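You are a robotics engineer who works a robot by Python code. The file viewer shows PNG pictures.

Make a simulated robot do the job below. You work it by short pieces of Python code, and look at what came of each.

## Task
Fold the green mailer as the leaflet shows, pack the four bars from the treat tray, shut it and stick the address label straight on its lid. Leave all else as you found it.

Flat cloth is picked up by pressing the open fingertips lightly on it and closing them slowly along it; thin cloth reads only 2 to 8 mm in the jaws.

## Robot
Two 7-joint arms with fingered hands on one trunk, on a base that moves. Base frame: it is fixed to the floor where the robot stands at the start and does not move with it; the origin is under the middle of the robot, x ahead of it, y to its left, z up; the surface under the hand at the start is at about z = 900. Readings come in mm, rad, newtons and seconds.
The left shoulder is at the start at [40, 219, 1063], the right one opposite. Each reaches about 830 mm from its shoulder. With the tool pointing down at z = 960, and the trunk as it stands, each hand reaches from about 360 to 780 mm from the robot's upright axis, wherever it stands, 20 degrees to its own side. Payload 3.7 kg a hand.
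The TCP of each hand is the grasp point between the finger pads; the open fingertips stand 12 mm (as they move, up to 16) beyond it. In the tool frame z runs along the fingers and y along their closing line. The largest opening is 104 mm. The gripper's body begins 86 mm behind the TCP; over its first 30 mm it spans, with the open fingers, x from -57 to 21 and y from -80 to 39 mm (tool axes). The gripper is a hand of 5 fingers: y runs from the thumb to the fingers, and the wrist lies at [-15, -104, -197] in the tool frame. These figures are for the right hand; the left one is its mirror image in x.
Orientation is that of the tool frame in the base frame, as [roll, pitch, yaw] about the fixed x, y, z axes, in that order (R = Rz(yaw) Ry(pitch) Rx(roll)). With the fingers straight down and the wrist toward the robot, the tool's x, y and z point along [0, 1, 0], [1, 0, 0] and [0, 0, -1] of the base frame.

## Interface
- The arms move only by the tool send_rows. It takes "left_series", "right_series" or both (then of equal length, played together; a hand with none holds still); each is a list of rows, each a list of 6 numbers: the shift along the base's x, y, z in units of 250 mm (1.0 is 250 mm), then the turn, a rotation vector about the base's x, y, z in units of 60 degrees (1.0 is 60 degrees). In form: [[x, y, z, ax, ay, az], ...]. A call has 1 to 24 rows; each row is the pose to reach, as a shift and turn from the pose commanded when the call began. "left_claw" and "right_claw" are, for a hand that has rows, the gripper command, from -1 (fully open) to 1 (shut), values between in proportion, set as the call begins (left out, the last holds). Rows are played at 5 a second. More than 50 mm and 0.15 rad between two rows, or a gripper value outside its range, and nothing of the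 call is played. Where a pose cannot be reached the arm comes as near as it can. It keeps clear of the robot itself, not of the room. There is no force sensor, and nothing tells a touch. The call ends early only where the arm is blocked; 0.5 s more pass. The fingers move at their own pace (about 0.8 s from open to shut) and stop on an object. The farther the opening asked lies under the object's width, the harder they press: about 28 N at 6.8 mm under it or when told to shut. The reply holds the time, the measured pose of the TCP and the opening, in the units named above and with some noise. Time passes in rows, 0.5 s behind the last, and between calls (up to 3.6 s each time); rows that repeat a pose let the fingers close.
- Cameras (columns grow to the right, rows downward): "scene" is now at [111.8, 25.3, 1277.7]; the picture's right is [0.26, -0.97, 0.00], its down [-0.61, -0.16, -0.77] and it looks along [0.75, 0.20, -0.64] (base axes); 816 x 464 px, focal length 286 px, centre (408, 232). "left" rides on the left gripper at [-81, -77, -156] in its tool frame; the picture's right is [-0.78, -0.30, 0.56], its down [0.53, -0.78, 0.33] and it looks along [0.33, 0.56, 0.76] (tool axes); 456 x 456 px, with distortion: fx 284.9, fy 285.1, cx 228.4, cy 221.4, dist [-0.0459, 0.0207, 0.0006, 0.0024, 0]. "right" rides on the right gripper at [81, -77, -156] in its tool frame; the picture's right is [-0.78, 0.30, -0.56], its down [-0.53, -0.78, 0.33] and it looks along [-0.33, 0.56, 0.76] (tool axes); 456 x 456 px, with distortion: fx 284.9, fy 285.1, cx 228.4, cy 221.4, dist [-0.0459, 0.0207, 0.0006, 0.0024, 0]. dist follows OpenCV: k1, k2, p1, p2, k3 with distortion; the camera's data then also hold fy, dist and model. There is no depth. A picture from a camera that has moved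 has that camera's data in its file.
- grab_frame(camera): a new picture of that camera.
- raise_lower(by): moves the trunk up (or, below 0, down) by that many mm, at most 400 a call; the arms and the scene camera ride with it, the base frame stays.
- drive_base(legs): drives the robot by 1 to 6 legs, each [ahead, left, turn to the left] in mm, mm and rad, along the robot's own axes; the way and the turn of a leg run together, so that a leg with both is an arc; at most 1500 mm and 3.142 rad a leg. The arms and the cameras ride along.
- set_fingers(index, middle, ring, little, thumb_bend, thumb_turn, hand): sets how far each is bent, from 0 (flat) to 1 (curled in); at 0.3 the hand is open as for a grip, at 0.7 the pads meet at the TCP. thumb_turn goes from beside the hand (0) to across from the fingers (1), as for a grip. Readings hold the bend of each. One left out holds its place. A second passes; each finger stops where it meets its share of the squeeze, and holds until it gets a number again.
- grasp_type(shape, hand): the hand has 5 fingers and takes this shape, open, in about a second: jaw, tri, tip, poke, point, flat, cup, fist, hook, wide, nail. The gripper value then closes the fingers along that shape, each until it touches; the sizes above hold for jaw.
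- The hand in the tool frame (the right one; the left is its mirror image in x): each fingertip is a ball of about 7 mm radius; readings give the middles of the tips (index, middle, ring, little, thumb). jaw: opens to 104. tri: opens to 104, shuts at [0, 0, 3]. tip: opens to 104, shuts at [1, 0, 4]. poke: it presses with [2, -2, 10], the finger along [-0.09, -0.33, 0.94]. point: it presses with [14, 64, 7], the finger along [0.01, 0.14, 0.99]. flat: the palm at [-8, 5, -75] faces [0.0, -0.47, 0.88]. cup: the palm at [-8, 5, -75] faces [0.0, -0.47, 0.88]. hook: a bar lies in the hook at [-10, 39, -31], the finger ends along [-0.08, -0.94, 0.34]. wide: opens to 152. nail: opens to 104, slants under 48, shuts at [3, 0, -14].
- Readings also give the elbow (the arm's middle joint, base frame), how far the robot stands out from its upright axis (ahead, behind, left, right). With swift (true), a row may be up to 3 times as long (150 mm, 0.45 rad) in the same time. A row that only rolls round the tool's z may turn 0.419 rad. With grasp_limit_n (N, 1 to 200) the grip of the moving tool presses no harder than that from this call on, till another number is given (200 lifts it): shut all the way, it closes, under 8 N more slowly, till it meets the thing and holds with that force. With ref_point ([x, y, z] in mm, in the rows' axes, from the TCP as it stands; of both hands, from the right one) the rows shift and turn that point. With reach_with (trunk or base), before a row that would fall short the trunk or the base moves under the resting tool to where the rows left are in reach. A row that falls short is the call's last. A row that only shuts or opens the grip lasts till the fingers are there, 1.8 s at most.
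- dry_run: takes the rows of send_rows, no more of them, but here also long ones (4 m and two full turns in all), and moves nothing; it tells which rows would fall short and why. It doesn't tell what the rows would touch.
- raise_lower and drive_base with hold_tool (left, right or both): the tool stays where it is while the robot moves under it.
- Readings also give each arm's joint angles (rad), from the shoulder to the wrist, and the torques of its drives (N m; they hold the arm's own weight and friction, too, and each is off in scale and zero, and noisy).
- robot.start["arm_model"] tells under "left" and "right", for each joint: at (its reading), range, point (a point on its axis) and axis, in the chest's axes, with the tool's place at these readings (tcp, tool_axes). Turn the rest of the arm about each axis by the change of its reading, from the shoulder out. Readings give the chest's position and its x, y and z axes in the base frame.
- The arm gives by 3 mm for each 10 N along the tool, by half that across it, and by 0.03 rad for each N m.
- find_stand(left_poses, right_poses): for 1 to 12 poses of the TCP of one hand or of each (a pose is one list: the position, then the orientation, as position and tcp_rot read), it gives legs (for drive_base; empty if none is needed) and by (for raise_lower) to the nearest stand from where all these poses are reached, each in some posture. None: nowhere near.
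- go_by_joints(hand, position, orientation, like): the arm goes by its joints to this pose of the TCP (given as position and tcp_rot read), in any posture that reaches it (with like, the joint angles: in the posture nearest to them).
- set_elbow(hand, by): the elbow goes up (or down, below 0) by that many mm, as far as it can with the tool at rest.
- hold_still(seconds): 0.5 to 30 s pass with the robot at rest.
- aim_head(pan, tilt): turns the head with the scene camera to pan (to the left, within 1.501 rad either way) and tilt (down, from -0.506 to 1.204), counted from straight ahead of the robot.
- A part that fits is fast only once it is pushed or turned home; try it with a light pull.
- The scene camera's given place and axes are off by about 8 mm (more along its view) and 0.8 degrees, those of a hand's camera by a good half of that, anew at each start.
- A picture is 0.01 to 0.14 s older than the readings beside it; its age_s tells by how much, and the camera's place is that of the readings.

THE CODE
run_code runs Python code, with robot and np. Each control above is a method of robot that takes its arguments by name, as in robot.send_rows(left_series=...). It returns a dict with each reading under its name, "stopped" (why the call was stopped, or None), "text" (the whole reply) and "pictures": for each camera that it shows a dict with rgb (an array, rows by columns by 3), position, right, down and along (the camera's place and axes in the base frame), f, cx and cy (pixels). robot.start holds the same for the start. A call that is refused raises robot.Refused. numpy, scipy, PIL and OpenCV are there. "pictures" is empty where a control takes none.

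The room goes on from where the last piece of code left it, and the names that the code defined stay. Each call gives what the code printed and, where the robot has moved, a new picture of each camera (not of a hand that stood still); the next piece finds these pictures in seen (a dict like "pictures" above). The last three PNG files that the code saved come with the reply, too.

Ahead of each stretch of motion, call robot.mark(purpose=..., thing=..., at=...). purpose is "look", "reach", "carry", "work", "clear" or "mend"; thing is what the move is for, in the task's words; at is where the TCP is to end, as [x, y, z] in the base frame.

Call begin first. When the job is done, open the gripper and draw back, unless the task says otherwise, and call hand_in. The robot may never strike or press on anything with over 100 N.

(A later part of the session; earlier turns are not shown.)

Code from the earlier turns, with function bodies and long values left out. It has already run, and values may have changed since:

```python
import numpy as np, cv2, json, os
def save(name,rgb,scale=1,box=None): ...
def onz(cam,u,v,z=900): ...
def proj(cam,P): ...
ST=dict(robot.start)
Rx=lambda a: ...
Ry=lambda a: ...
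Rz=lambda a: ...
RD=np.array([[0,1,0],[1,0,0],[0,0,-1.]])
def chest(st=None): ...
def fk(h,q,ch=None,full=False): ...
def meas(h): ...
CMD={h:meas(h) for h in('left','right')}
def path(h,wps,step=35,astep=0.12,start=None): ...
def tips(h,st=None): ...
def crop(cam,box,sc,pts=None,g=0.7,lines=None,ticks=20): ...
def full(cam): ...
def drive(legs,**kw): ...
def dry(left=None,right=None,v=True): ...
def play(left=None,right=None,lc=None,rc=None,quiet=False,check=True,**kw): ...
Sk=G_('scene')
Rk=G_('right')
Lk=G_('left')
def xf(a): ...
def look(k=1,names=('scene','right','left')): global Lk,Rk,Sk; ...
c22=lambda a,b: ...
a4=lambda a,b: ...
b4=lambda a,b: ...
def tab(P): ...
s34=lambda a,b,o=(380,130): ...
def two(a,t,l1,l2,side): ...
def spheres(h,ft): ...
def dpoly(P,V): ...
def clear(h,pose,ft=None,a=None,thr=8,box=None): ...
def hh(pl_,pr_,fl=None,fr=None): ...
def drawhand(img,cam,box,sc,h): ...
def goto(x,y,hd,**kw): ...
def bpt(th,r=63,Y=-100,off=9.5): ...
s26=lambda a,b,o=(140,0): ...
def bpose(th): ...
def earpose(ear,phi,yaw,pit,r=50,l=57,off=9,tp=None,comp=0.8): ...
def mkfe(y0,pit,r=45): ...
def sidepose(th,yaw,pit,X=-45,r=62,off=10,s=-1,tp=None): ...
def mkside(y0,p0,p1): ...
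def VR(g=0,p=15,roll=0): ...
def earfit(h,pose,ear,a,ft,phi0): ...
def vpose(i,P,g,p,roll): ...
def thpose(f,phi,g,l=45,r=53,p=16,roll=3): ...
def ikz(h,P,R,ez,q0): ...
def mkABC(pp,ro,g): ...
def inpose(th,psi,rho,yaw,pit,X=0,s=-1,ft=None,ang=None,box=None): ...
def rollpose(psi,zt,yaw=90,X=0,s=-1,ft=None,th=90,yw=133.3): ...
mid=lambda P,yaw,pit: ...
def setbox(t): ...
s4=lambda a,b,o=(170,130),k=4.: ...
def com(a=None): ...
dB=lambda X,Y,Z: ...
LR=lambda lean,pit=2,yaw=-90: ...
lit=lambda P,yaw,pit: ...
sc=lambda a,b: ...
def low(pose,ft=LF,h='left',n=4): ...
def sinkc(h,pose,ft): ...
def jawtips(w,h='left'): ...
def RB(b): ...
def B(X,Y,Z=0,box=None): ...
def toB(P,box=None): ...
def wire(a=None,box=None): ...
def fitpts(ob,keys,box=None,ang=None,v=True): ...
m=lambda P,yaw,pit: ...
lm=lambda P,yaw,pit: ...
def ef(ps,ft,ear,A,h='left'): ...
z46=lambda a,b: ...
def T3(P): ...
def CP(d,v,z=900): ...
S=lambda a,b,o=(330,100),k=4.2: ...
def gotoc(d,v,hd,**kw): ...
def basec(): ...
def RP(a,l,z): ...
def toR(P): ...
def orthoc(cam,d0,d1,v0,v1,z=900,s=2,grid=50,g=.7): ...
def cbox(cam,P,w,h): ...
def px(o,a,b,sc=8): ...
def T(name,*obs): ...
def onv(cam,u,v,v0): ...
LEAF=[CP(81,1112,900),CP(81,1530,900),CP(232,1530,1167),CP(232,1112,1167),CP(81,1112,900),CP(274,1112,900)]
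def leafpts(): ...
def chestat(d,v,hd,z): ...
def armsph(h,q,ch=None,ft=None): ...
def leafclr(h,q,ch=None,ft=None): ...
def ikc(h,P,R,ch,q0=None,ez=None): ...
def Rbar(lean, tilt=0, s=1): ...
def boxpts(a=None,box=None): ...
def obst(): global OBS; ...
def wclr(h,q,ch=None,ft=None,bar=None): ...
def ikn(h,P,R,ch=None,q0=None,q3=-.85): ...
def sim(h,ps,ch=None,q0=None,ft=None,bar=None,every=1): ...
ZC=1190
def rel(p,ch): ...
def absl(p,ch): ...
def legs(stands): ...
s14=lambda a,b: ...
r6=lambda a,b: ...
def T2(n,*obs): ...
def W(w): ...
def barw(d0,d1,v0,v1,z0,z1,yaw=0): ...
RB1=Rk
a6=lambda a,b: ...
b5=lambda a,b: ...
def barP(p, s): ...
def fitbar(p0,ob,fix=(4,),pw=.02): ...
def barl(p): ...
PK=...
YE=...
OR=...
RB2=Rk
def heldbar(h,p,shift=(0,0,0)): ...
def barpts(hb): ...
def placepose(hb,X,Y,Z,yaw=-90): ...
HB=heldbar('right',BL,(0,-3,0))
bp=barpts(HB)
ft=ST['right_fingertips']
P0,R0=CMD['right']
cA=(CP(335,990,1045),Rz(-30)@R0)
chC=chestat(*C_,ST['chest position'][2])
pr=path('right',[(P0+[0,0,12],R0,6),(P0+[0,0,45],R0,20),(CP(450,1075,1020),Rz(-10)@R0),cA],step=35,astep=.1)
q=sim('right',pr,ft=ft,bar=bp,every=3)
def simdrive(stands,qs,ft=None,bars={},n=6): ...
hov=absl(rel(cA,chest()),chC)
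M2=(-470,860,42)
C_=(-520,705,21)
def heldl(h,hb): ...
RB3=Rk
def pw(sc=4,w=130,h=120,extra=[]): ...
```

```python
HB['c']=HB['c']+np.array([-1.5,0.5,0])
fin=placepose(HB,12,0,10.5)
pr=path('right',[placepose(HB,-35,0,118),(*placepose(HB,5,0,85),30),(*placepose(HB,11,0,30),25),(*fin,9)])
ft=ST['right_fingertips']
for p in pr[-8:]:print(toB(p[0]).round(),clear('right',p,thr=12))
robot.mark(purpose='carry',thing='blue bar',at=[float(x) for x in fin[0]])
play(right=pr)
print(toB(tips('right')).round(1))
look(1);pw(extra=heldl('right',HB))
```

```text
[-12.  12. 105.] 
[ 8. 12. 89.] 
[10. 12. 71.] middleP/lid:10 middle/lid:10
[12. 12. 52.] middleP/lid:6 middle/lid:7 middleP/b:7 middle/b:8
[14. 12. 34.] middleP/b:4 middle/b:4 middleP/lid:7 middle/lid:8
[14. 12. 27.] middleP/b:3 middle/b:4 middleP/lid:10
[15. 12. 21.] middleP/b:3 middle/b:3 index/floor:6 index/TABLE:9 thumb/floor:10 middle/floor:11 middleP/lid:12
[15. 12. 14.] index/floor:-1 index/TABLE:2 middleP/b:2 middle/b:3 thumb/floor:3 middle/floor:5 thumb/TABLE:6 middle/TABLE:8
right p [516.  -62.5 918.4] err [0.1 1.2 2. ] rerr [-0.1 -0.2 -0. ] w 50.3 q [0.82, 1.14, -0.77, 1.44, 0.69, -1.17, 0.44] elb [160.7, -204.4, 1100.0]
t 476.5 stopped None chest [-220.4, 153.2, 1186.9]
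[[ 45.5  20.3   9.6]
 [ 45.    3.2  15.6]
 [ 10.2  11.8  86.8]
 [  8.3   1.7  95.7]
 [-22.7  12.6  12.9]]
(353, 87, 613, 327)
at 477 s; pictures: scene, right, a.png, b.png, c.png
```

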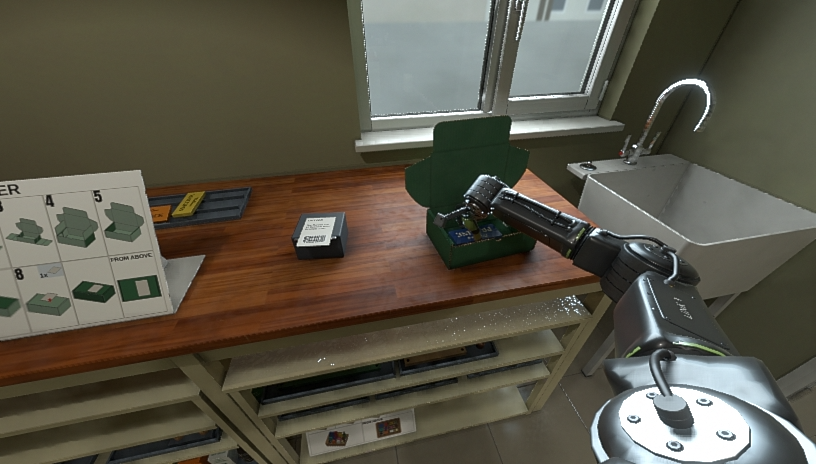

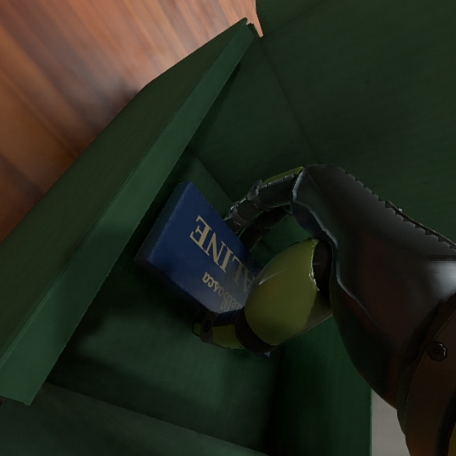

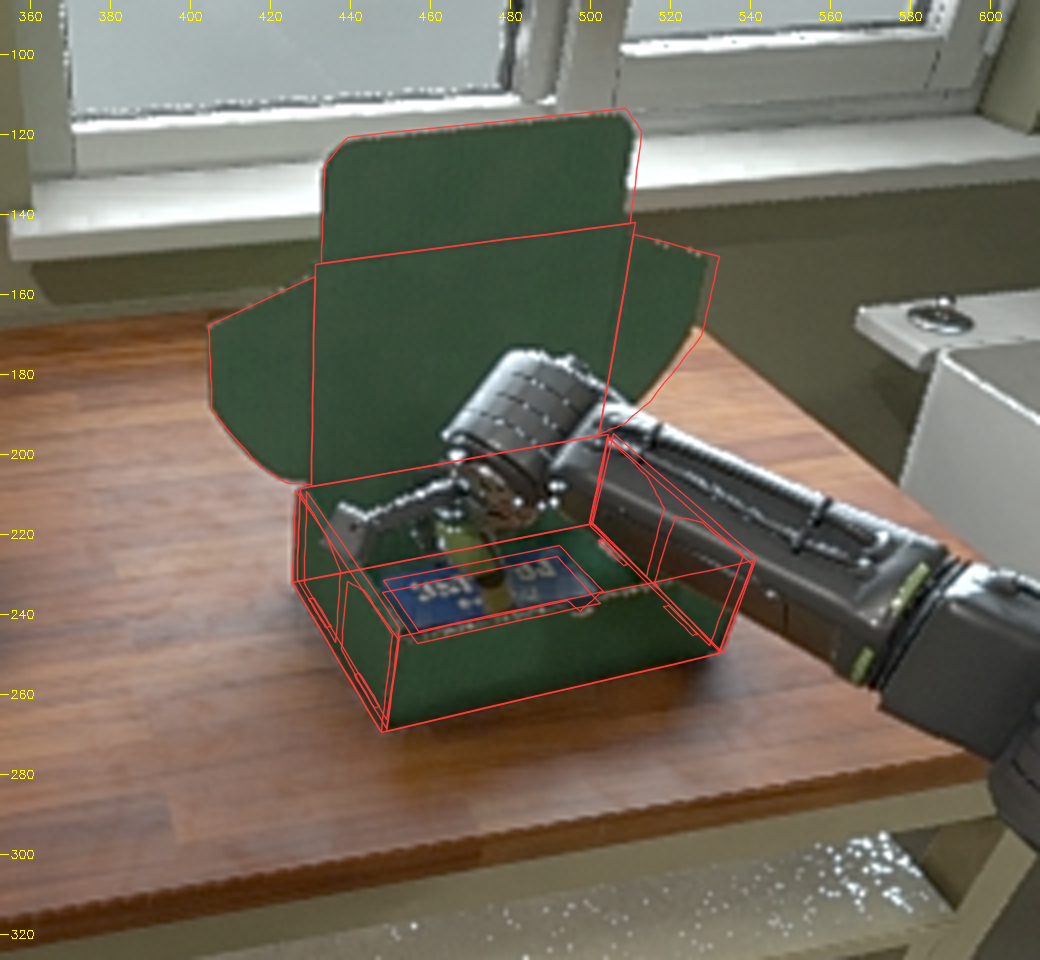

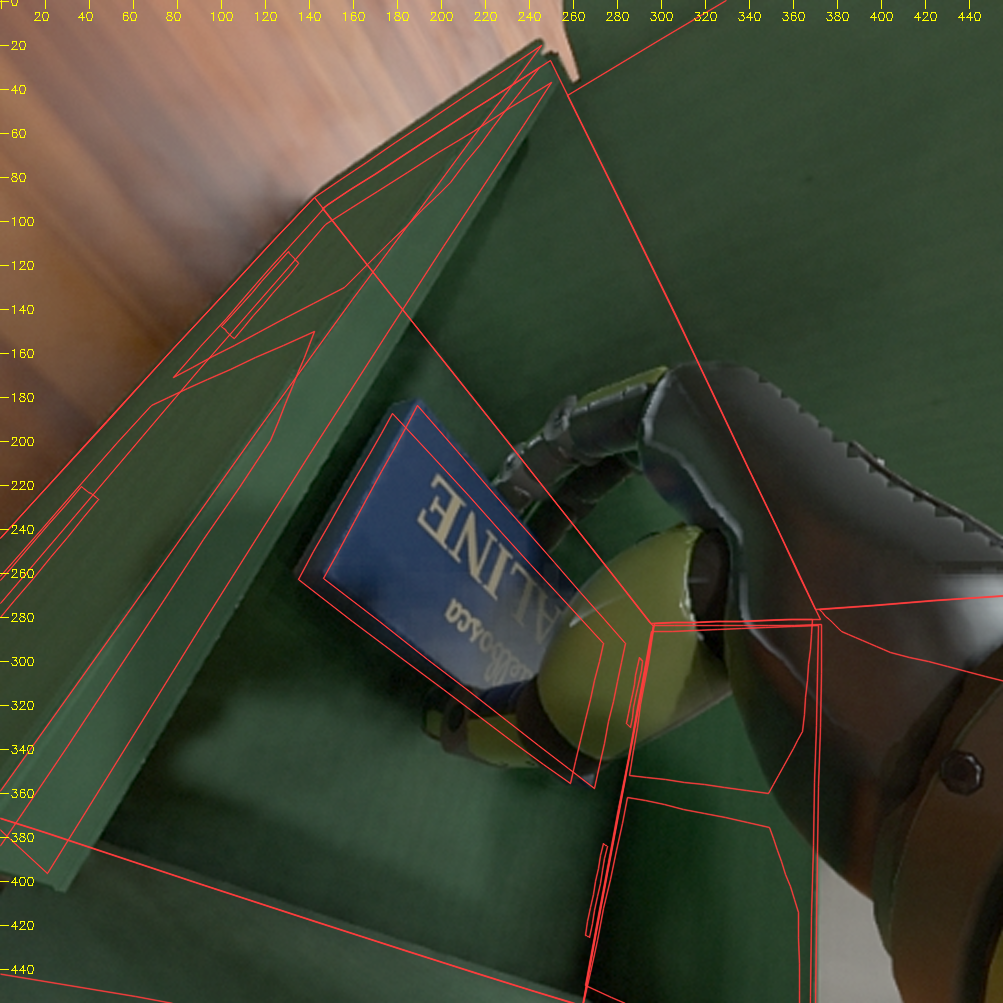

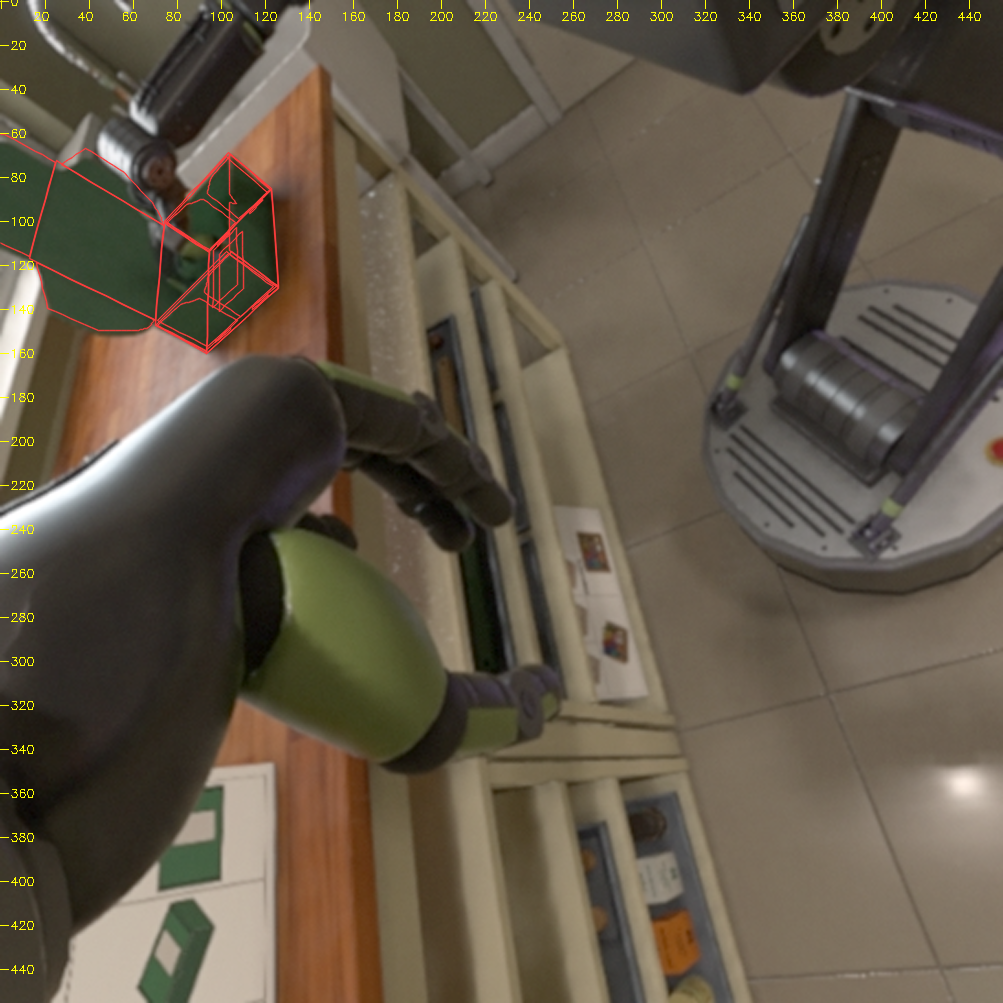

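```python
print('rim',[[tab(onz(RB3,*c22(*p),z)).round(1) for p in((433,100),(444,100),(430,200),(442,200),(427,300),(440,300))] for z in(914,917)])
print('rim foot',[tab(onz(RB3,*c22(*p),900)).round(1) for p in((421,100),(417,200),(414,300))])
print('rim RB2',[[tab(onz(RB2,*c22(*p),z)).round(1) for p in((522,85),(535,92),(430,200),(445,210))] for z in(914,917)])
save('a.png',crop(RB3,(175,0,275,170),7,lines=barl(OR)+barl(YE),ticks=10));save('b.png',crop(RB2,(180,0,330,160),7,lines=barl(OR)+barl(YE),ticks=10))
def Ror(lean,tilt): return Rz(7.2+1.9)@Ry(-tilt)@Rx(lean)@RD
for A2 in((-298,960,70),(-298,930,62),(-298,980,60),(-298,900,80)):
  ch=chestat(*A2,ZC)
  for lean in(25,35):
    q,e=ikn('right',CP(472,1310,922),Ror(lean,19),ch,[1.1,.9,-.85,1,.7,-.9,1.5]);pts=fk('right',q,ch,True)[2]
    print(A2,lean,round(e),q.round(2),np.linalg.norm(pts[5]-pts[1]).round(),wclr('right',q,ch))
  q,e=ikn('right',CP(514,1232,927),Rz(2)@Rbar(21),ch,[1.1,.9,-.85,1,1.2,-.9,-1]);pts=fk('right',q,ch,True)[2]
  print('   yel',round(e),q.round(2),np.linalg.norm(pts[5]-pts[1]).round(),wclr('right',q,ch))
```

```text
rim [[array([ 428.1, 1328.6]), array([ 438.7, 1337.1]), array([ 430.4, 1250. ]), array([ 441.5, 1256.9]), array([ 432.3, 1178.1]), array([ 443.9, 1183.4])], [array([ 425.2, 1324.5]), array([ 435.7, 1332.8]), array([ 427.5, 1246.8]), array([ 438.4, 1253.6]), array([ 429.4, 1175.7]), array([ 440.8, 1181. ])]]
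rim foot [array([ 429.9, 1338.6]), array([ 431.8, 1257.5]), array([ 434.3, 1183.8])]
rim RB2 [[array([ 427. , 1339.6]), array([ 433.6, 1348.4]), array([ 428., 1233.]), array([ 434.3, 1237.3])], [array([ 426.2, 1333.1]), array([ 432.6, 1341.7]), array([ 427.1, 1228.8]), array([ 433.3, 1233. ])]]
(-298, 960, 70) 25 0 [ 0.8  1.1 -0.9  1.3  0.3 -0.9  1.8] 510.0 {'leaf': (43, 'fore'), 'disp': (74, 'up'), 'box': (309, 'up')}
(-298, 960, 70) 35 0 [ 0.7  1.2 -0.8  1.3  0.2 -0.7  2. ] 506.0 {'leaf': (61, 'fore'), 'disp': (69, 'up'), 'box': (287, 'up')}
   yel 0 [ 1.   1.2 -0.8  0.8  1.6 -0.9 -1.1] 581.0 {'leaf': (91, 'fore'), 'disp': (110, 'up'), 'box': (316, 'up')}
(-298, 930, 62) 25 0 [ 1.   0.8 -0.9  1.   0.2 -0.9  1.6] 552.0 {'leaf': (37, 'fore'), 'disp': (57, 'up'), 'box': (316, 'up')}
(-298, 930, 62) 35 0 [ 0.9  0.8 -0.8  1.1  0.2 -0.7  1.7] 545.0 {'leaf': (58, 'fore'), 'disp': (39, 'up'), 'box': (294, 'up')}
   yel 0 [ 1.4  0.7 -0.8  0.1  1.5 -0.9 -1.4] 611.0 {'leaf': (43, 'fore'), 'disp': (150, 'up'), 'box': (351, 'up')}
(-298, 980, 60) 25 0 [ 0.9  0.9 -0.9  1.2  0.2 -0.9  1.6] 528.0 {'leaf': (40, 'fore'), 'disp': (55, 'up'), 'box': (317, 'up')}
(-298, 980, 60) 35 0 [ 0.8  0.9 -0.8  1.2  0.2 -0.7  1.8] 523.0 {'leaf': (59, 'fore'), 'disp': (41, 'up'), 'box': (293, 'up')}
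   yel 0 [ 1.2  0.9 -0.8  0.6  1.5 -1.  -1.2] 597.0 {'leaf': (75, 'fore'), 'disp': (116, 'up'), 'box': (336, 'up')}
(-298, 900, 80) 25 0 [ 0.7  1.2 -0.9  1.2  0.3 -0.9  1.9] 520.0 {'leaf': (42, 'fore'), 'disp': (92, 'up'), 'box': (308, 'up')}
(-298, 900, 80) 35 0 [ 0.6  1.3 -0.8  1.3  0.2 -0.7  2.1] 515.0 {'leaf': (60, 'fore'), 'disp': (91, 'up'), 'box': (289, 'up')}
   yel 0 [ 0.9  1.3 -0.8  0.7  1.7 -0.8 -1.1] 586.0 {'leaf': (93, 'fore'), 'disp': (119, 'up'), 'box': (311, 'up')}
at 477 s; pictures: a.png, b.png
```

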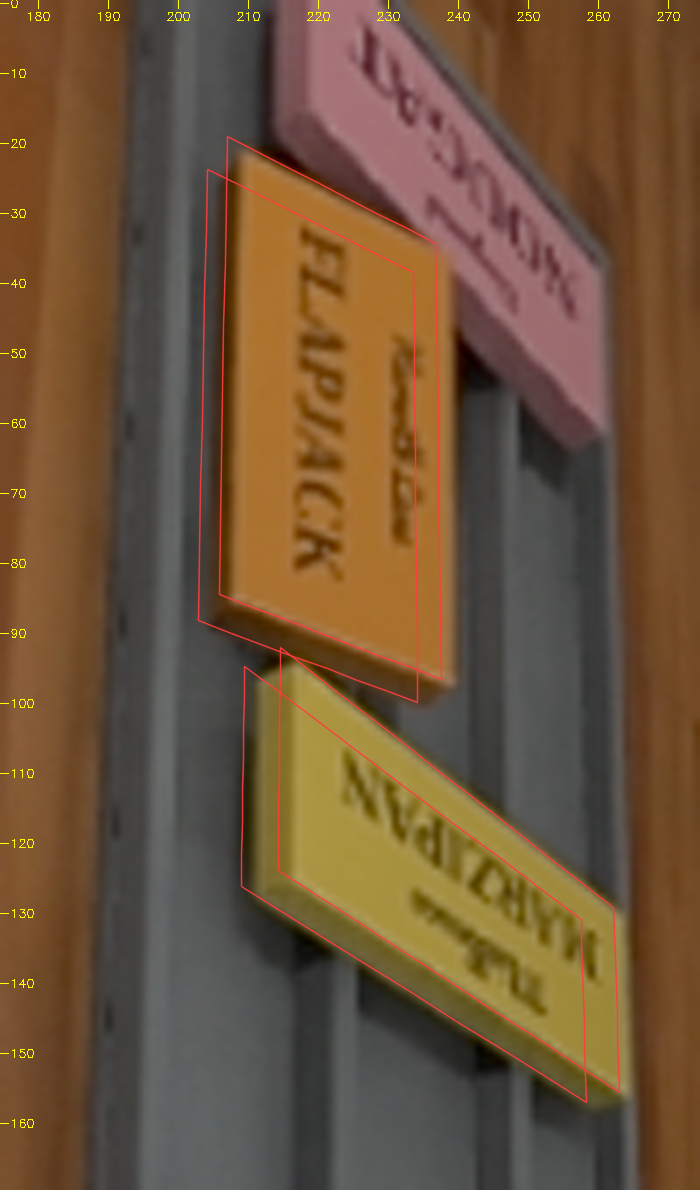

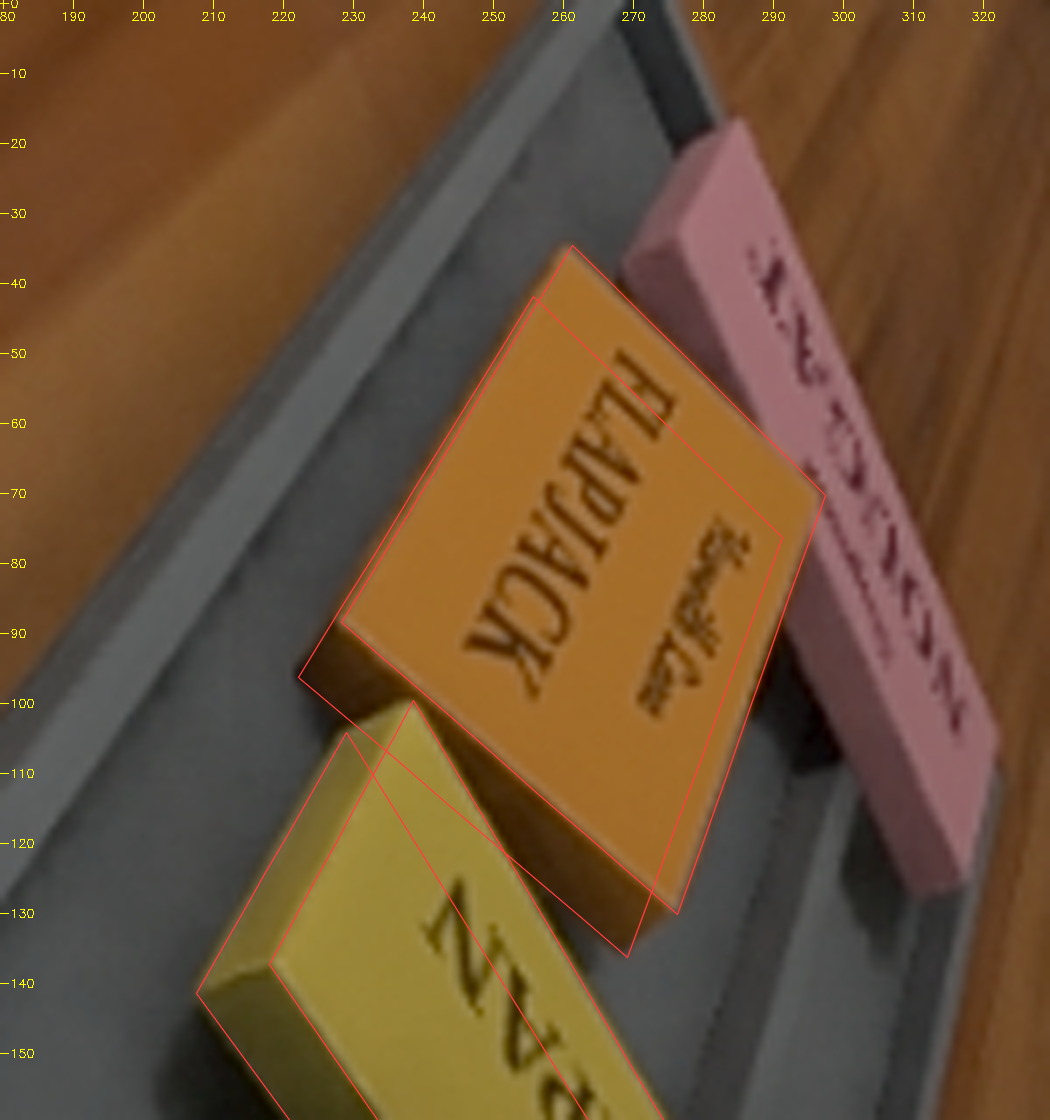

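```python
Pt_=onz(RB1,*b5(280,730),918)
for z in(904,906,908,910):print(z,tab(onz(RB1,*b5(243,722),z)).round(1),tab(Pt_).round(1))
A2=(-298,950,72);chA2=chestat(*A2,ZC)
P0,R0=CMD['right']
cA=(CP(330,1020,1045),Rz(7.2+62)@Ry(-5)@Rx(5)@RD);hov=absl(rel(cA,chA2),chest());print(tab(hov[0]),toB(hov[0]))
pr=[(P0+dB(0,0,-2.2),R0)]*1;pr2=[(P0+dB(-2,0,-1.5),R0),(P0+dB(-3,0,-1),R0),(P0+dB(-4,0,3),R0)]+path('right',[(P0+dB(-8,0,45),R0,20),(P0+dB(-25,0,105),R0),hov],start=(P0+dB(-4,0,3),R0))
q=sim('right',pr2,every=3,ft=jawtips(66,'right'))
M2b=(-470,860,50)
simdrive([M2b,A2],{'right':q,'left':ST['left_joint angles']},n=4)
Ro=Ror(35,15);Po=CP(486,1312,925)
ap=path('right',[(CP(440,1130,1025),Rz(7.2+25)@Ry(-12)@Rx(25)@RD),(Po+[0,0,0]+CP(-5,-25,55)-CP(0,0,0),Ro),(Po,Ro)],start=cA,step=40)
sim('right',ap,chA2,q,every=2);
```

```text
904 [ 490.9 1079.6] [ 488.6 1078.4]
906 [ 489.8 1079.2] [ 488.6 1078.4]
908 [ 488.7 1078.8] [ 488.6 1078.4]
910 [ 487.6 1078.4] [ 488.6 1078.4]
[-49.  268.5] [-239.8  -86.9  139.5]
[192. 393.] 915.0 e0 m0.85(6) sw485 elb [-175.  293.] 1105.0 {'leaf': (567, 'hand'), 'disp': (212, 'hand'), 'box': (6, 'hand')}
[188. 393.] 933.0 e0 m0.82(6) sw479 elb [-176.  289.] 1113.0 {'leaf': (569, 'hand'), 'disp': (219, 'hand'), 'box': (9, 'hand')}
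[177. 392.] 991.0 e0 m0.70(6) sw464 elb [-179.  280.] 1135.0 {'leaf': (576, 'hand'), 'disp': (249, 'hand'), 'box': (22, 'hand')}
[114. 360.] 1026.0 e0 m0.74(4) sw417 elb [-248.  228.] 1187.0 {'leaf': (643, 'hand'), 'disp': (336, 'hand'), 'box': (39, 'hand')}
[ 33. 314.] 1034.0 e0 m0.52(2) sw382 elb [-355.  213.] 1288.0 {'leaf': (743, 'hand'), 'disp': (418, 'hand'), 'box': (49, 'hand')}
[-49. 269.] 1042.0 e0 m0.26(2) sw381 elb [-442.  223.] 1308.0 {'leaf': (749, 'up'), 'disp': (484, 'hand'), 'box': (119, 'hand')}
[-495.  741.   29.] right [ 15. 368.] box:70h | left [-367. 1189.] 
[-482.  779.   36.] right [ 69. 470.] box:52h | left [-409. 1239.] 
[-474.  819.   43.] right [110. 577.] disp:148h box:75h | left [-456. 1285.] 
[-470.  860.   50.] right [138. 690.] disp:63h box:100h | left [-508. 1324.] 
[-424.  876.   56.] right [198. 765.] disp:53h box:128h | left [-506. 1335.] 
[-380.  897.   61.] right [250. 846.] leaf:235h disp:53h box:160f | left [-506. 1345.] 
[-338.  921.   66.] right [294. 931.] leaf:169h disp:57h box:192f | left [-506. 1356.] 
[-298.  950.   72.] right [ 330. 1020.] leaf:125h disp:120h box:217f | left [-507. 1366.] 
[ 348. 1038.] 1042.0 e0 m0.26(2) sw390 elb [122. 722.] 1343.0 {'leaf': (106, 'hand'), 'disp': (131, 'hand'), 'box': (248, 'fore')}
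[ 385. 1075.] 1035.0 e0 m0.07(5) sw408 elb [148. 758.] 1347.0 {'leaf': (74, 'hand'), 'disp': (175, 'hand'), 'box': (265, 'fore')}
[ 422. 1112.] 1028.0 e0 m0.00(5) sw427 elb [174. 790.] 1338.0 {'leaf': (66, 'hand'), 'disp': (183, 'hand'), 'box': (273, 'up')}
[ 448. 1161.] 1016.0 e0 m0.00(5) sw442 elb [196. 844.] 1336.0 {'leaf': (72, 'hand'), 'disp': (189, 'fore'), 'box': (306, 'up')}
[ 465. 1224.] 998.0 e0 m0.21(5) sw460 elb [191. 976.] 1352.0 {'leaf': (48, 'fore'), 'disp': (217, 'fore'), 'box': (394, 'up')}
[ 481. 1287.] 980.0 e3 m0.00(2) sw494 elb [ 166. 1080.] 1319.0 {'leaf': (0, 'fore'), 'disp': (252, 'up'), 'box': (419, 'up')}
[ 486. 1312.] 925.0 e13 m0.00(5) sw521 elb [ 186. 1078.] 1273.0 {'leaf': (-16, 'fore'), 'disp': (239, 'up'), 'box': (416, 'up')}
at 477 s; pictures: none, as the robot has not moved
```

```python
A2=(-298,975,60);ZC2=ST['chest position'][2];chA2=chestat(*A2,ZC2)
cA=(CP(350,1030,1035),Rz(7.2+50)@Ry(-5)@Rx(0)@RD);hov=absl(rel(cA,chA2),chest());print(tab(hov[0]),toB(hov[0]))
pr2=[(P0+dB(-2,0,-1.5),R0),(P0+dB(-3,0,-1),R0),(P0+dB(-4,0,3),R0)]+path('right',[(P0+dB(-8,0,45),R0,20),(P0+dB(-25,0,105),R0),hov],start=(P0+dB(-4,0,3),R0))
q=sim('right',pr2,every=3,ft=jawtips(66,'right'))
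M2b=(-480,875,44)
simdrive([M2b,A2],{'right':q,'left':ST['left_joint angles']},n=4)
ap=path('right',[(CP(460,1130,1020),Rz(7.2+25)@Ry(-8)@Rx(20)@RD),(Po+CP(-5,-25,55)-CP(0,0,0),Ro),(Po,Ro)],start=cA,step=40)
sim('right',ap,chA2,q,every=1);
```

```text
[ 37.5 349.7] [-145.2  -15.4  132.5]
[192. 393.] 915.0 e0 m0.85(6) sw485 elb [-175.  293.] 1105.0 {'leaf': (567, 'hand'), 'disp': (212, 'hand'), 'box': (6, 'hand')}
[188. 393.] 933.0 e0 m0.82(6) sw479 elb [-176.  289.] 1113.0 {'leaf': (569, 'hand'), 'disp': (219, 'hand'), 'box': (9, 'hand')}
[177. 392.] 991.0 e0 m0.70(6) sw464 elb [-179.  280.] 1135.0 {'leaf': (576, 'hand'), 'disp': (249, 'hand'), 'box': (22, 'hand')}
[103. 370.] 1028.0 e0 m0.69(4) sw406 elb [-262.  221.] 1198.0 {'leaf': (651, 'hand'), 'disp': (349, 'hand'), 'box': (45, 'hand')}
[ 38. 350.] 1034.0 e0 m0.55(2) sw374 elb [-347.  212.] 1283.0 {'leaf': (727, 'hand'), 'disp': (381, 'hand'), 'box': (46, 'hand')}
[-498.  745.   28.] right [ 80. 448.] box:48h | left [-359. 1190.] 
[-488.  788.   33.] right [116. 546.] disp:176h box:52h | left [-391. 1244.] 
[-482.  831.   39.] right [142. 646.] disp:84h box:74h | left [-428. 1294.] 
[-480.  875.   44.] right [158. 749.] disp:51h box:147h | left [-469. 1341.] 
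[-432.  895.   48.] right [213. 814.] disp:46h box:178h | left [-454. 1361.] 
[-386.  919.   52.] right [264. 883.] leaf:204h disp:45h box:191f | left [-440. 1381.] 
[-341.  945.   56.] right [309. 955.] leaf:152h disp:68h box:194f | left [-427. 1403.] 
[-298.  975.   60.] right [ 350. 1030.] leaf:79h disp:131h box:189u | left [-416. 1426.] 
[ 372. 1050.] 1032.0 e0 m0.62(2) sw395 elb [146. 701.] 1275.0 {'leaf': (61, 'hand'), 'disp': (147, 'hand'), 'box': (182, 'up')}
[ 394. 1070.] 1029.0 e0 m0.73(2) sw415 elb [163. 713.] 1248.0 {'leaf': (52, 'hand'), 'disp': (173, 'hand'), 'box': (164, 'up')}
[ 416. 1090.] 1026.0 e0 m0.83(4) sw436 elb [178. 728.] 1221.0 {'leaf': (56, 'hand'), 'disp': (185, 'up'), 'box': (152, 'up')}
[ 438. 1110.] 1023.0 e0 m0.93(4) sw456 elb [191. 746.] 1198.0 {'leaf': (72, 'hand'), 'disp': (165, 'up'), 'box': (151, 'up')}
[ 460. 1130.] 1020.0 e0 m1.03(4) sw477 elb [202. 767.] 1178.0 {'leaf': (94, 'hand'), 'disp': (147, 'up'), 'box': (160, 'up')}
[ 464. 1161.] 1012.0 e0 m1.04(4) sw478 elb [208. 786.] 1162.0 {'leaf': (92, 'hand'), 'disp': (132, 'up'), 'box': (171, 'up')}
[ 468. 1193.] 1004.0 e0 m1.05(4) sw482 elb [214. 808.] 1144.0 {'leaf': (92, 'hand'), 'disp': (114, 'up'), 'box': (188, 'up')}
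[ 473. 1224.] 996.0 e0 m1.09(4) sw488 elb [217. 834.] 1127.0 {'leaf': (78, 'fore'), 'disp': (96, 'up'), 'box': (211, 'up')}
[ 477. 1256.] 988.0 e0 m1.15(4) sw498 elb [218. 862.] 1109.0 {'leaf': (66, 'fore'), 'disp': (79, 'up'), 'box': (238, 'up')}
[ 481. 1287.] 980.0 e0 m1.21(6) sw511 elb [216. 894.] 1093.0 {'leaf': (57, 'fore'), 'disp': (64, 'up'), 'box': (270, 'up')}
[ 483. 1299.] 952.0 e0 m1.17(4) sw525 elb [211. 910.] 1079.0 {'leaf': (61, 'fore'), 'disp': (55, 'up'), 'box': (286, 'up')}
[ 486. 1312.] 925.0 e0 m1.07(4) sw540 elb [205. 928.] 1067.0 {'leaf': (62, 'fore'), 'disp': (51, 'up'), 'box': (305, 'up')}
at 477 s; pictures: none, as the robot has not moved
```

```python
cA=(CP(355,1010,1040),Rz(7.2+50)@Ry(-5)@Rx(0)@RD);hov=absl(rel(cA,chA2),chest())
pr2=[(P0+dB(-2,0,-1.5),R0),(P0+dB(-3,0,-1.5),R0),(P0+dB(-3,0,0),R0),(P0+dB(-4,0,6),R0)]+path('right',[(P0+dB(-8,0,45),R0,20),(P0+dB(-25,0,105),R0),hov],start=(P0+dB(-4,0,6),R0))
robot.mark(purpose='clear',thing='blue bar',at=[float(x) for x in hov[0]])
play(right=[(P0+dB(0,0,-2.2),R0)],quiet=True)
play(right=pr2,rc=W(67))
look(1);pw()
simdrive([M2b,A2],{'right':ST['right_joint angles']},n=4)
```

```text
right p [ 362.  -143.  1040.5] err [1.4 3.7 1. ] rerr [ 0.   0.  -0.3] w 66.5 q [0.85, 2.04, -1.0, 1.94, 1.67, -0.66, 0.23] elb [-13.4, -315.6, 1276.1]
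t 480.2 stopped None chest [-220.7, 152.0, 1183.4]
(353, 86, 613, 326)
[-498.  745.   28.] right [ 76. 431.] box:55h
[-488.  788.   33.] right [113. 528.] disp:191h box:47h
[-482.  831.   39.] right [140. 628.] disp:98h box:68h
[-480.  875.   44.] right [158. 731.] disp:57h box:130h
[-432.  895.   48.] right [215. 796.] disp:51h box:165h
[-386.  919.   52.] right [267. 865.] leaf:221h disp:50h box:183f
[-341.  945.   56.] right [314. 937.] leaf:168h disp:59h box:188f
[-298.  975.   60.] right [ 355. 1012.] leaf:97h disp:116h box:183u
at 480 s; pictures: scene, right, a.png, b.png, c.png
```

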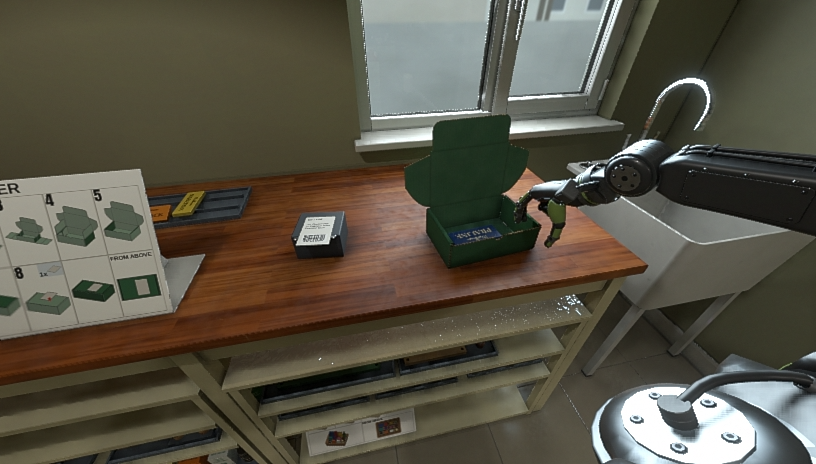

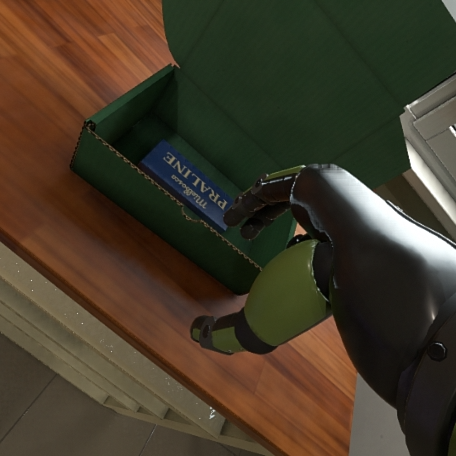

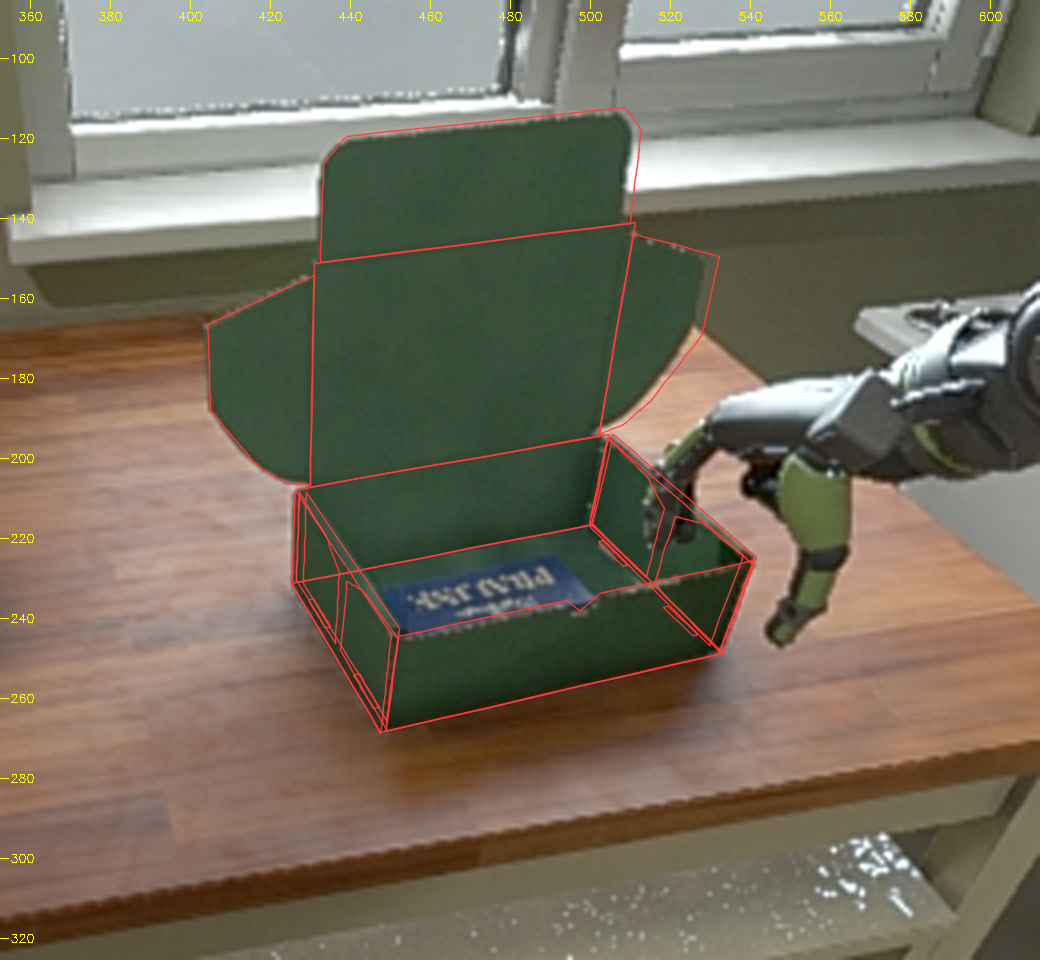

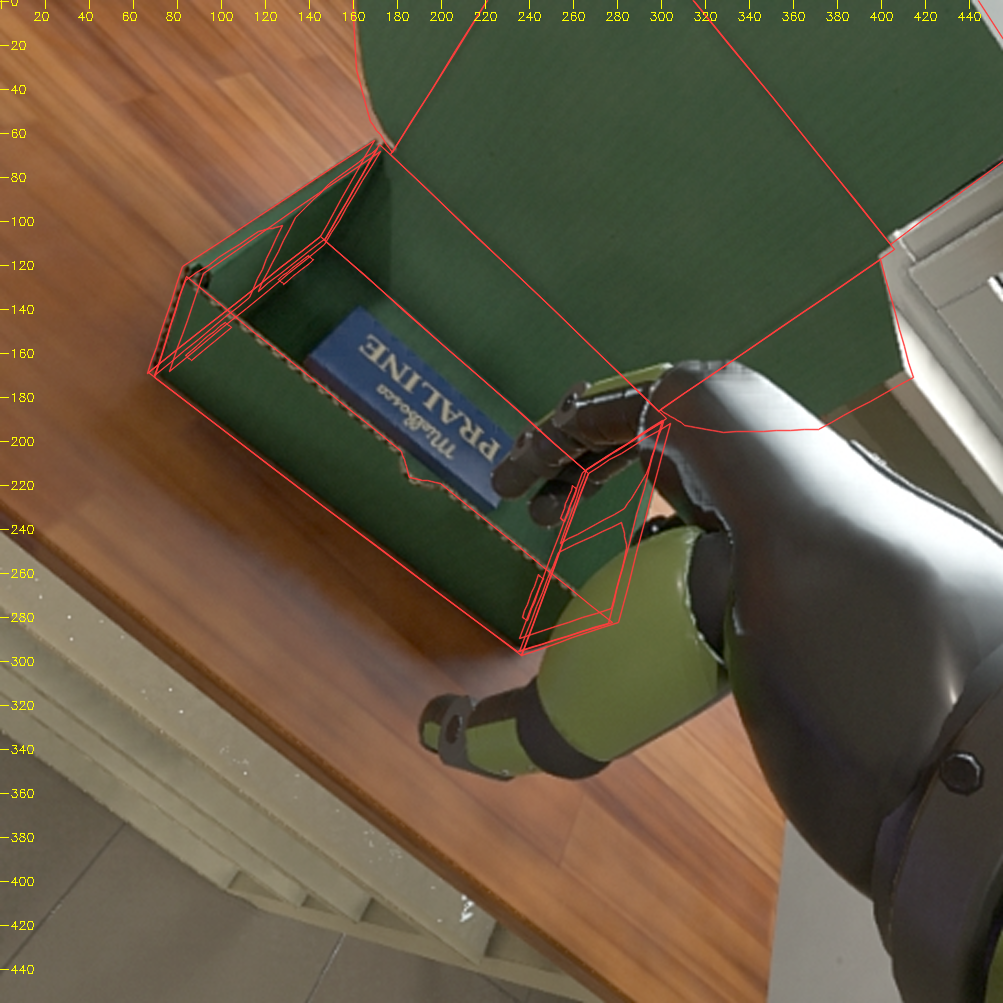

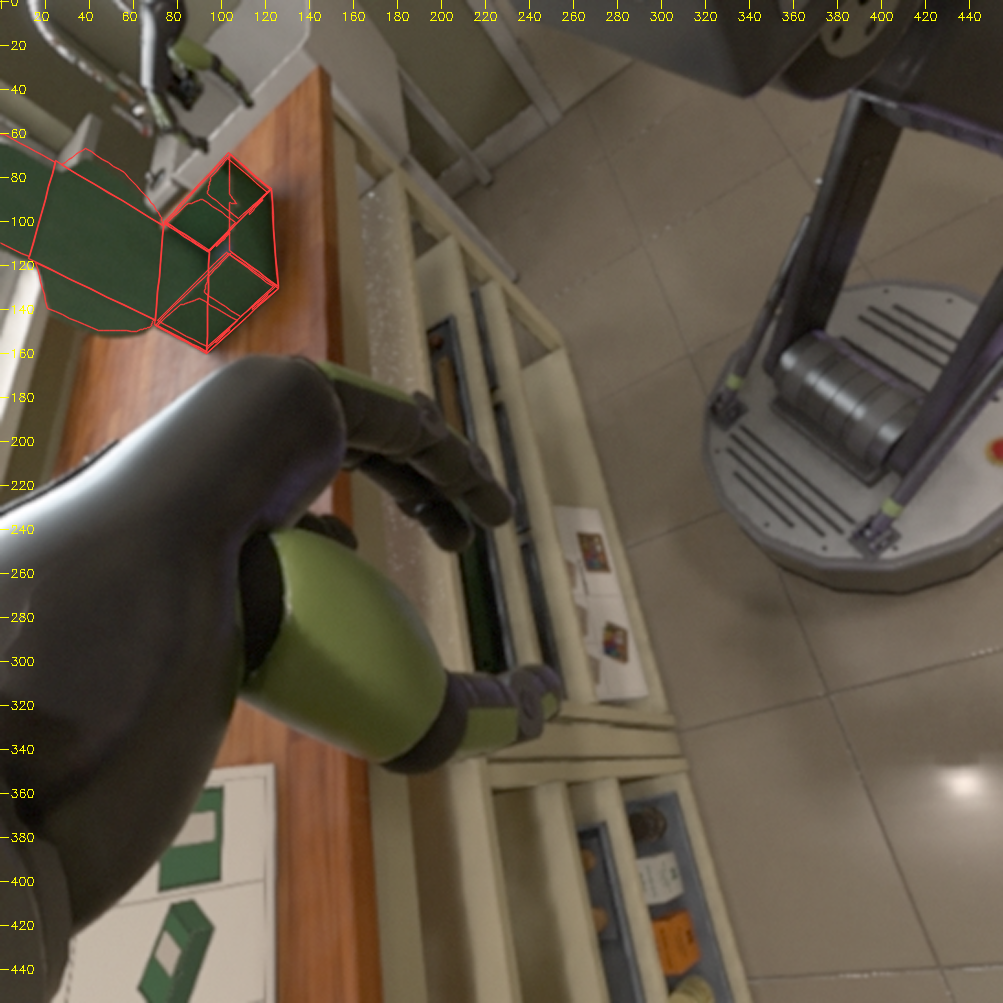

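```python
robot.mark(purpose='reach',thing='orange bar',at=[float(x) for x in Po])
drive(legs([M2b,A2]));print(basec())
ap=path('right',[(CP(470,1120,1020),Rz(7.2+28)@Ry(-8)@Rx(15)@RD),(CP(474,1195,1000),Rz(7.2+16)@Ry(-11)@Rx(24)@RD)],step=40)
sim('right',ap,every=2)
play(right=ap,rc=W(78));print(wclr('right',ST['right_joint angles']))
look(2);l=barl(OR)+barl(YE)+barl(PK)
save('a.png',crop(Sk,(300,100,816,464),2.2,lines=l+[LEAF]));save('b.png',crop(Rk,full(Rk),2.2,lines=l))
```

```text
base [-36.0, 450.9, 1.167] None
[-289.3  973.3   59.7]
[ 387. 1038.] 1035.0 e0 m0.62(2) sw403 elb [148. 697.] 1270.0 {'leaf': (73, 'hand'), 'disp': (142, 'hand'), 'box': (175, 'up')}
[ 442. 1093.] 1025.0 e0 m0.92(4) sw455 elb [192. 740.] 1200.0 {'leaf': (74, 'hand'), 'disp': (165, 'up'), 'box': (146, 'up')}
[ 471. 1145.] 1013.0 e0 m1.05(4) sw481 elb [212. 783.] 1162.0 {'leaf': (97, 'hand'), 'disp': (131, 'up'), 'box': (167, 'up')}
[ 474. 1195.] 1000.0 e0 m1.07(4) sw485 elb [220. 815.] 1137.0 {'leaf': (95, 'fore'), 'disp': (107, 'up'), 'box': (193, 'up')}
right p [694.5 765.4 997.2] err [ 1.  -1.1 -2.8] rerr [-0.   0.1 -0.2] w 77.1 q [0.81, 1.31, -0.72, 1.44, 0.94, -0.82, 1.08] elb [486.6, 357.2, 1129.5]
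t 485.4 stopped None chest [-40.5, 452.1, 1184.2]
{'leaf': (97, 'fore'), 'disp': (98, 'up'), 'box': (192, 'up')}
at 485 s; pictures: scene, right, left, a.png, b.png
```

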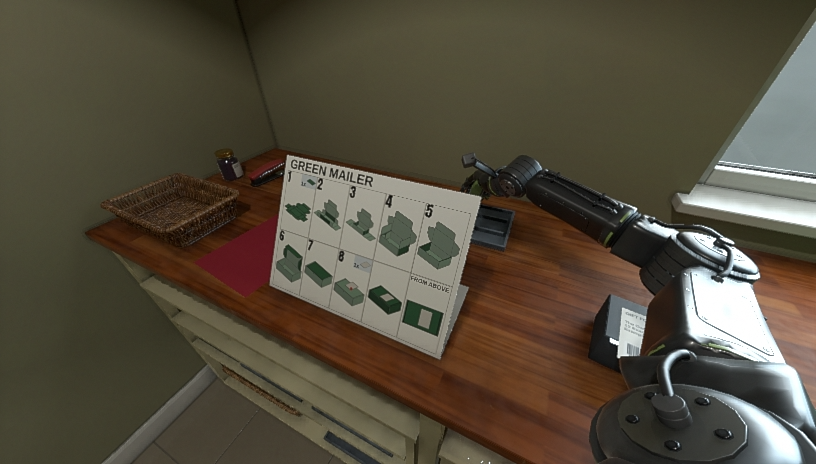

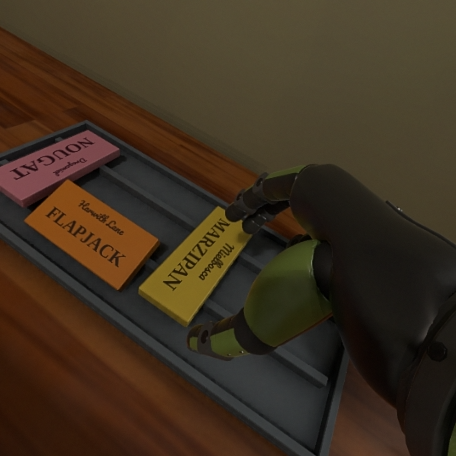

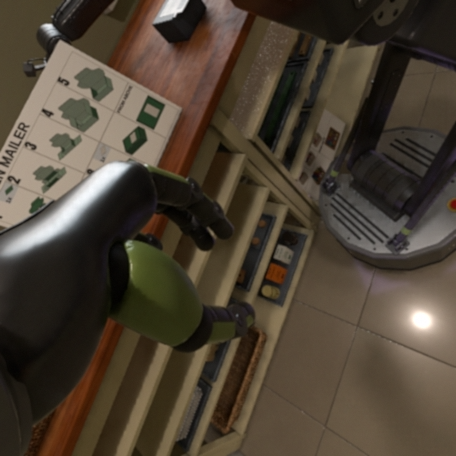

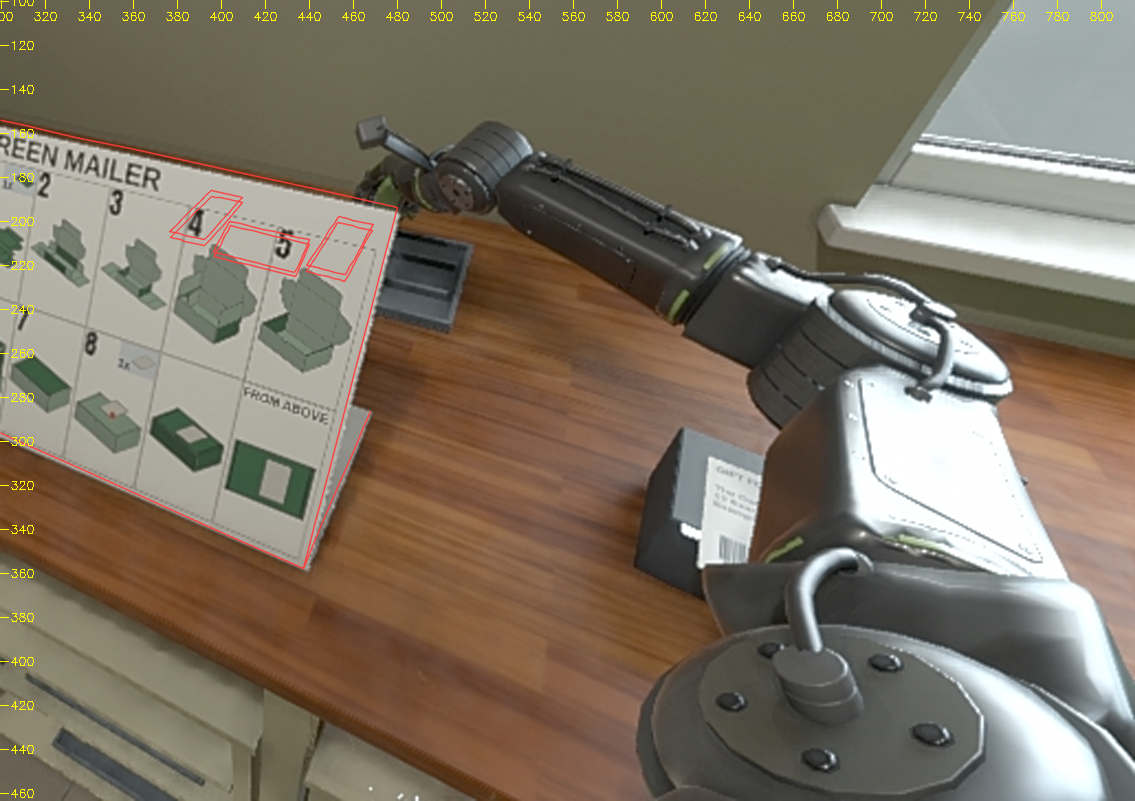

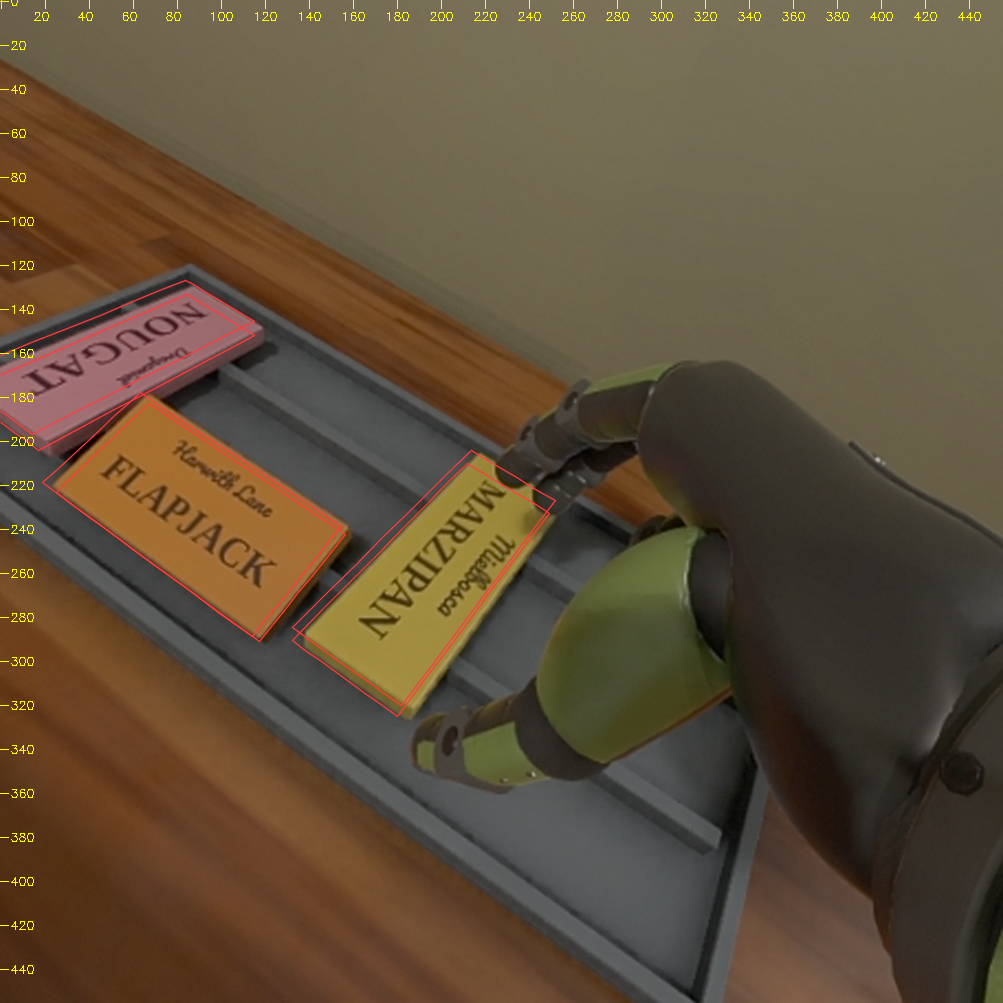

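```python
RB4=Rk
save('a.png',crop(RB4,(0,110,200,350),5,ticks=10))
a7=lambda a,b:px((175,0),a,b,7);b7=lambda a,b:px((180,0),a,b,7)
obOR=[(RB1,(1,1,0),a6(470,293)),(RB1,(1,-1,0),a6(680,482)),(RB1,(-1,1,0),a6(247,617)),(RB1,(-1,1,1),a6(222,655)),(RB1,(-1,-1,0),a6(517,830)),(RB1,(-1,-1,1),a6(484,860)),
(RB2,(1,1,0),b7(568,245)),(RB2,(1,-1,0),b7(822,494)),(RB2,(-1,1,0),b7(341,622)),(RB2,(-1,1,1),b7(298,672)),(RB2,(-1,-1,0),b7(674,910)),
(RB4,(1,1,0),c22(53,486)),(RB4,(1,-1,0),c22(150,395)),(RB4,(-1,1,0),c22(259,640)),(RB4,(-1,-1,0),c22(350,527))]
OR=fitbar(OR,obOR,fix=())
print([np.r_[tab(barP(OR,s)),barP(OR,s)[2]].round(1) for s in((0,1,0),(0,1,1),(0,-1,0),(0,-1,1))])
```

```text
[ 470.5 1324.   931.7   91.6  -21.2  117.2   55.9    9.6] res 1.4
[array([ 444.4, 1323.3,  921.6]), array([ 447.9, 1323.4,  912.7]), array([ 496.5, 1324.8,  941.8]), array([ 499.9, 1324.9,  932.9])]
at 485 s; pictures: a.png
```

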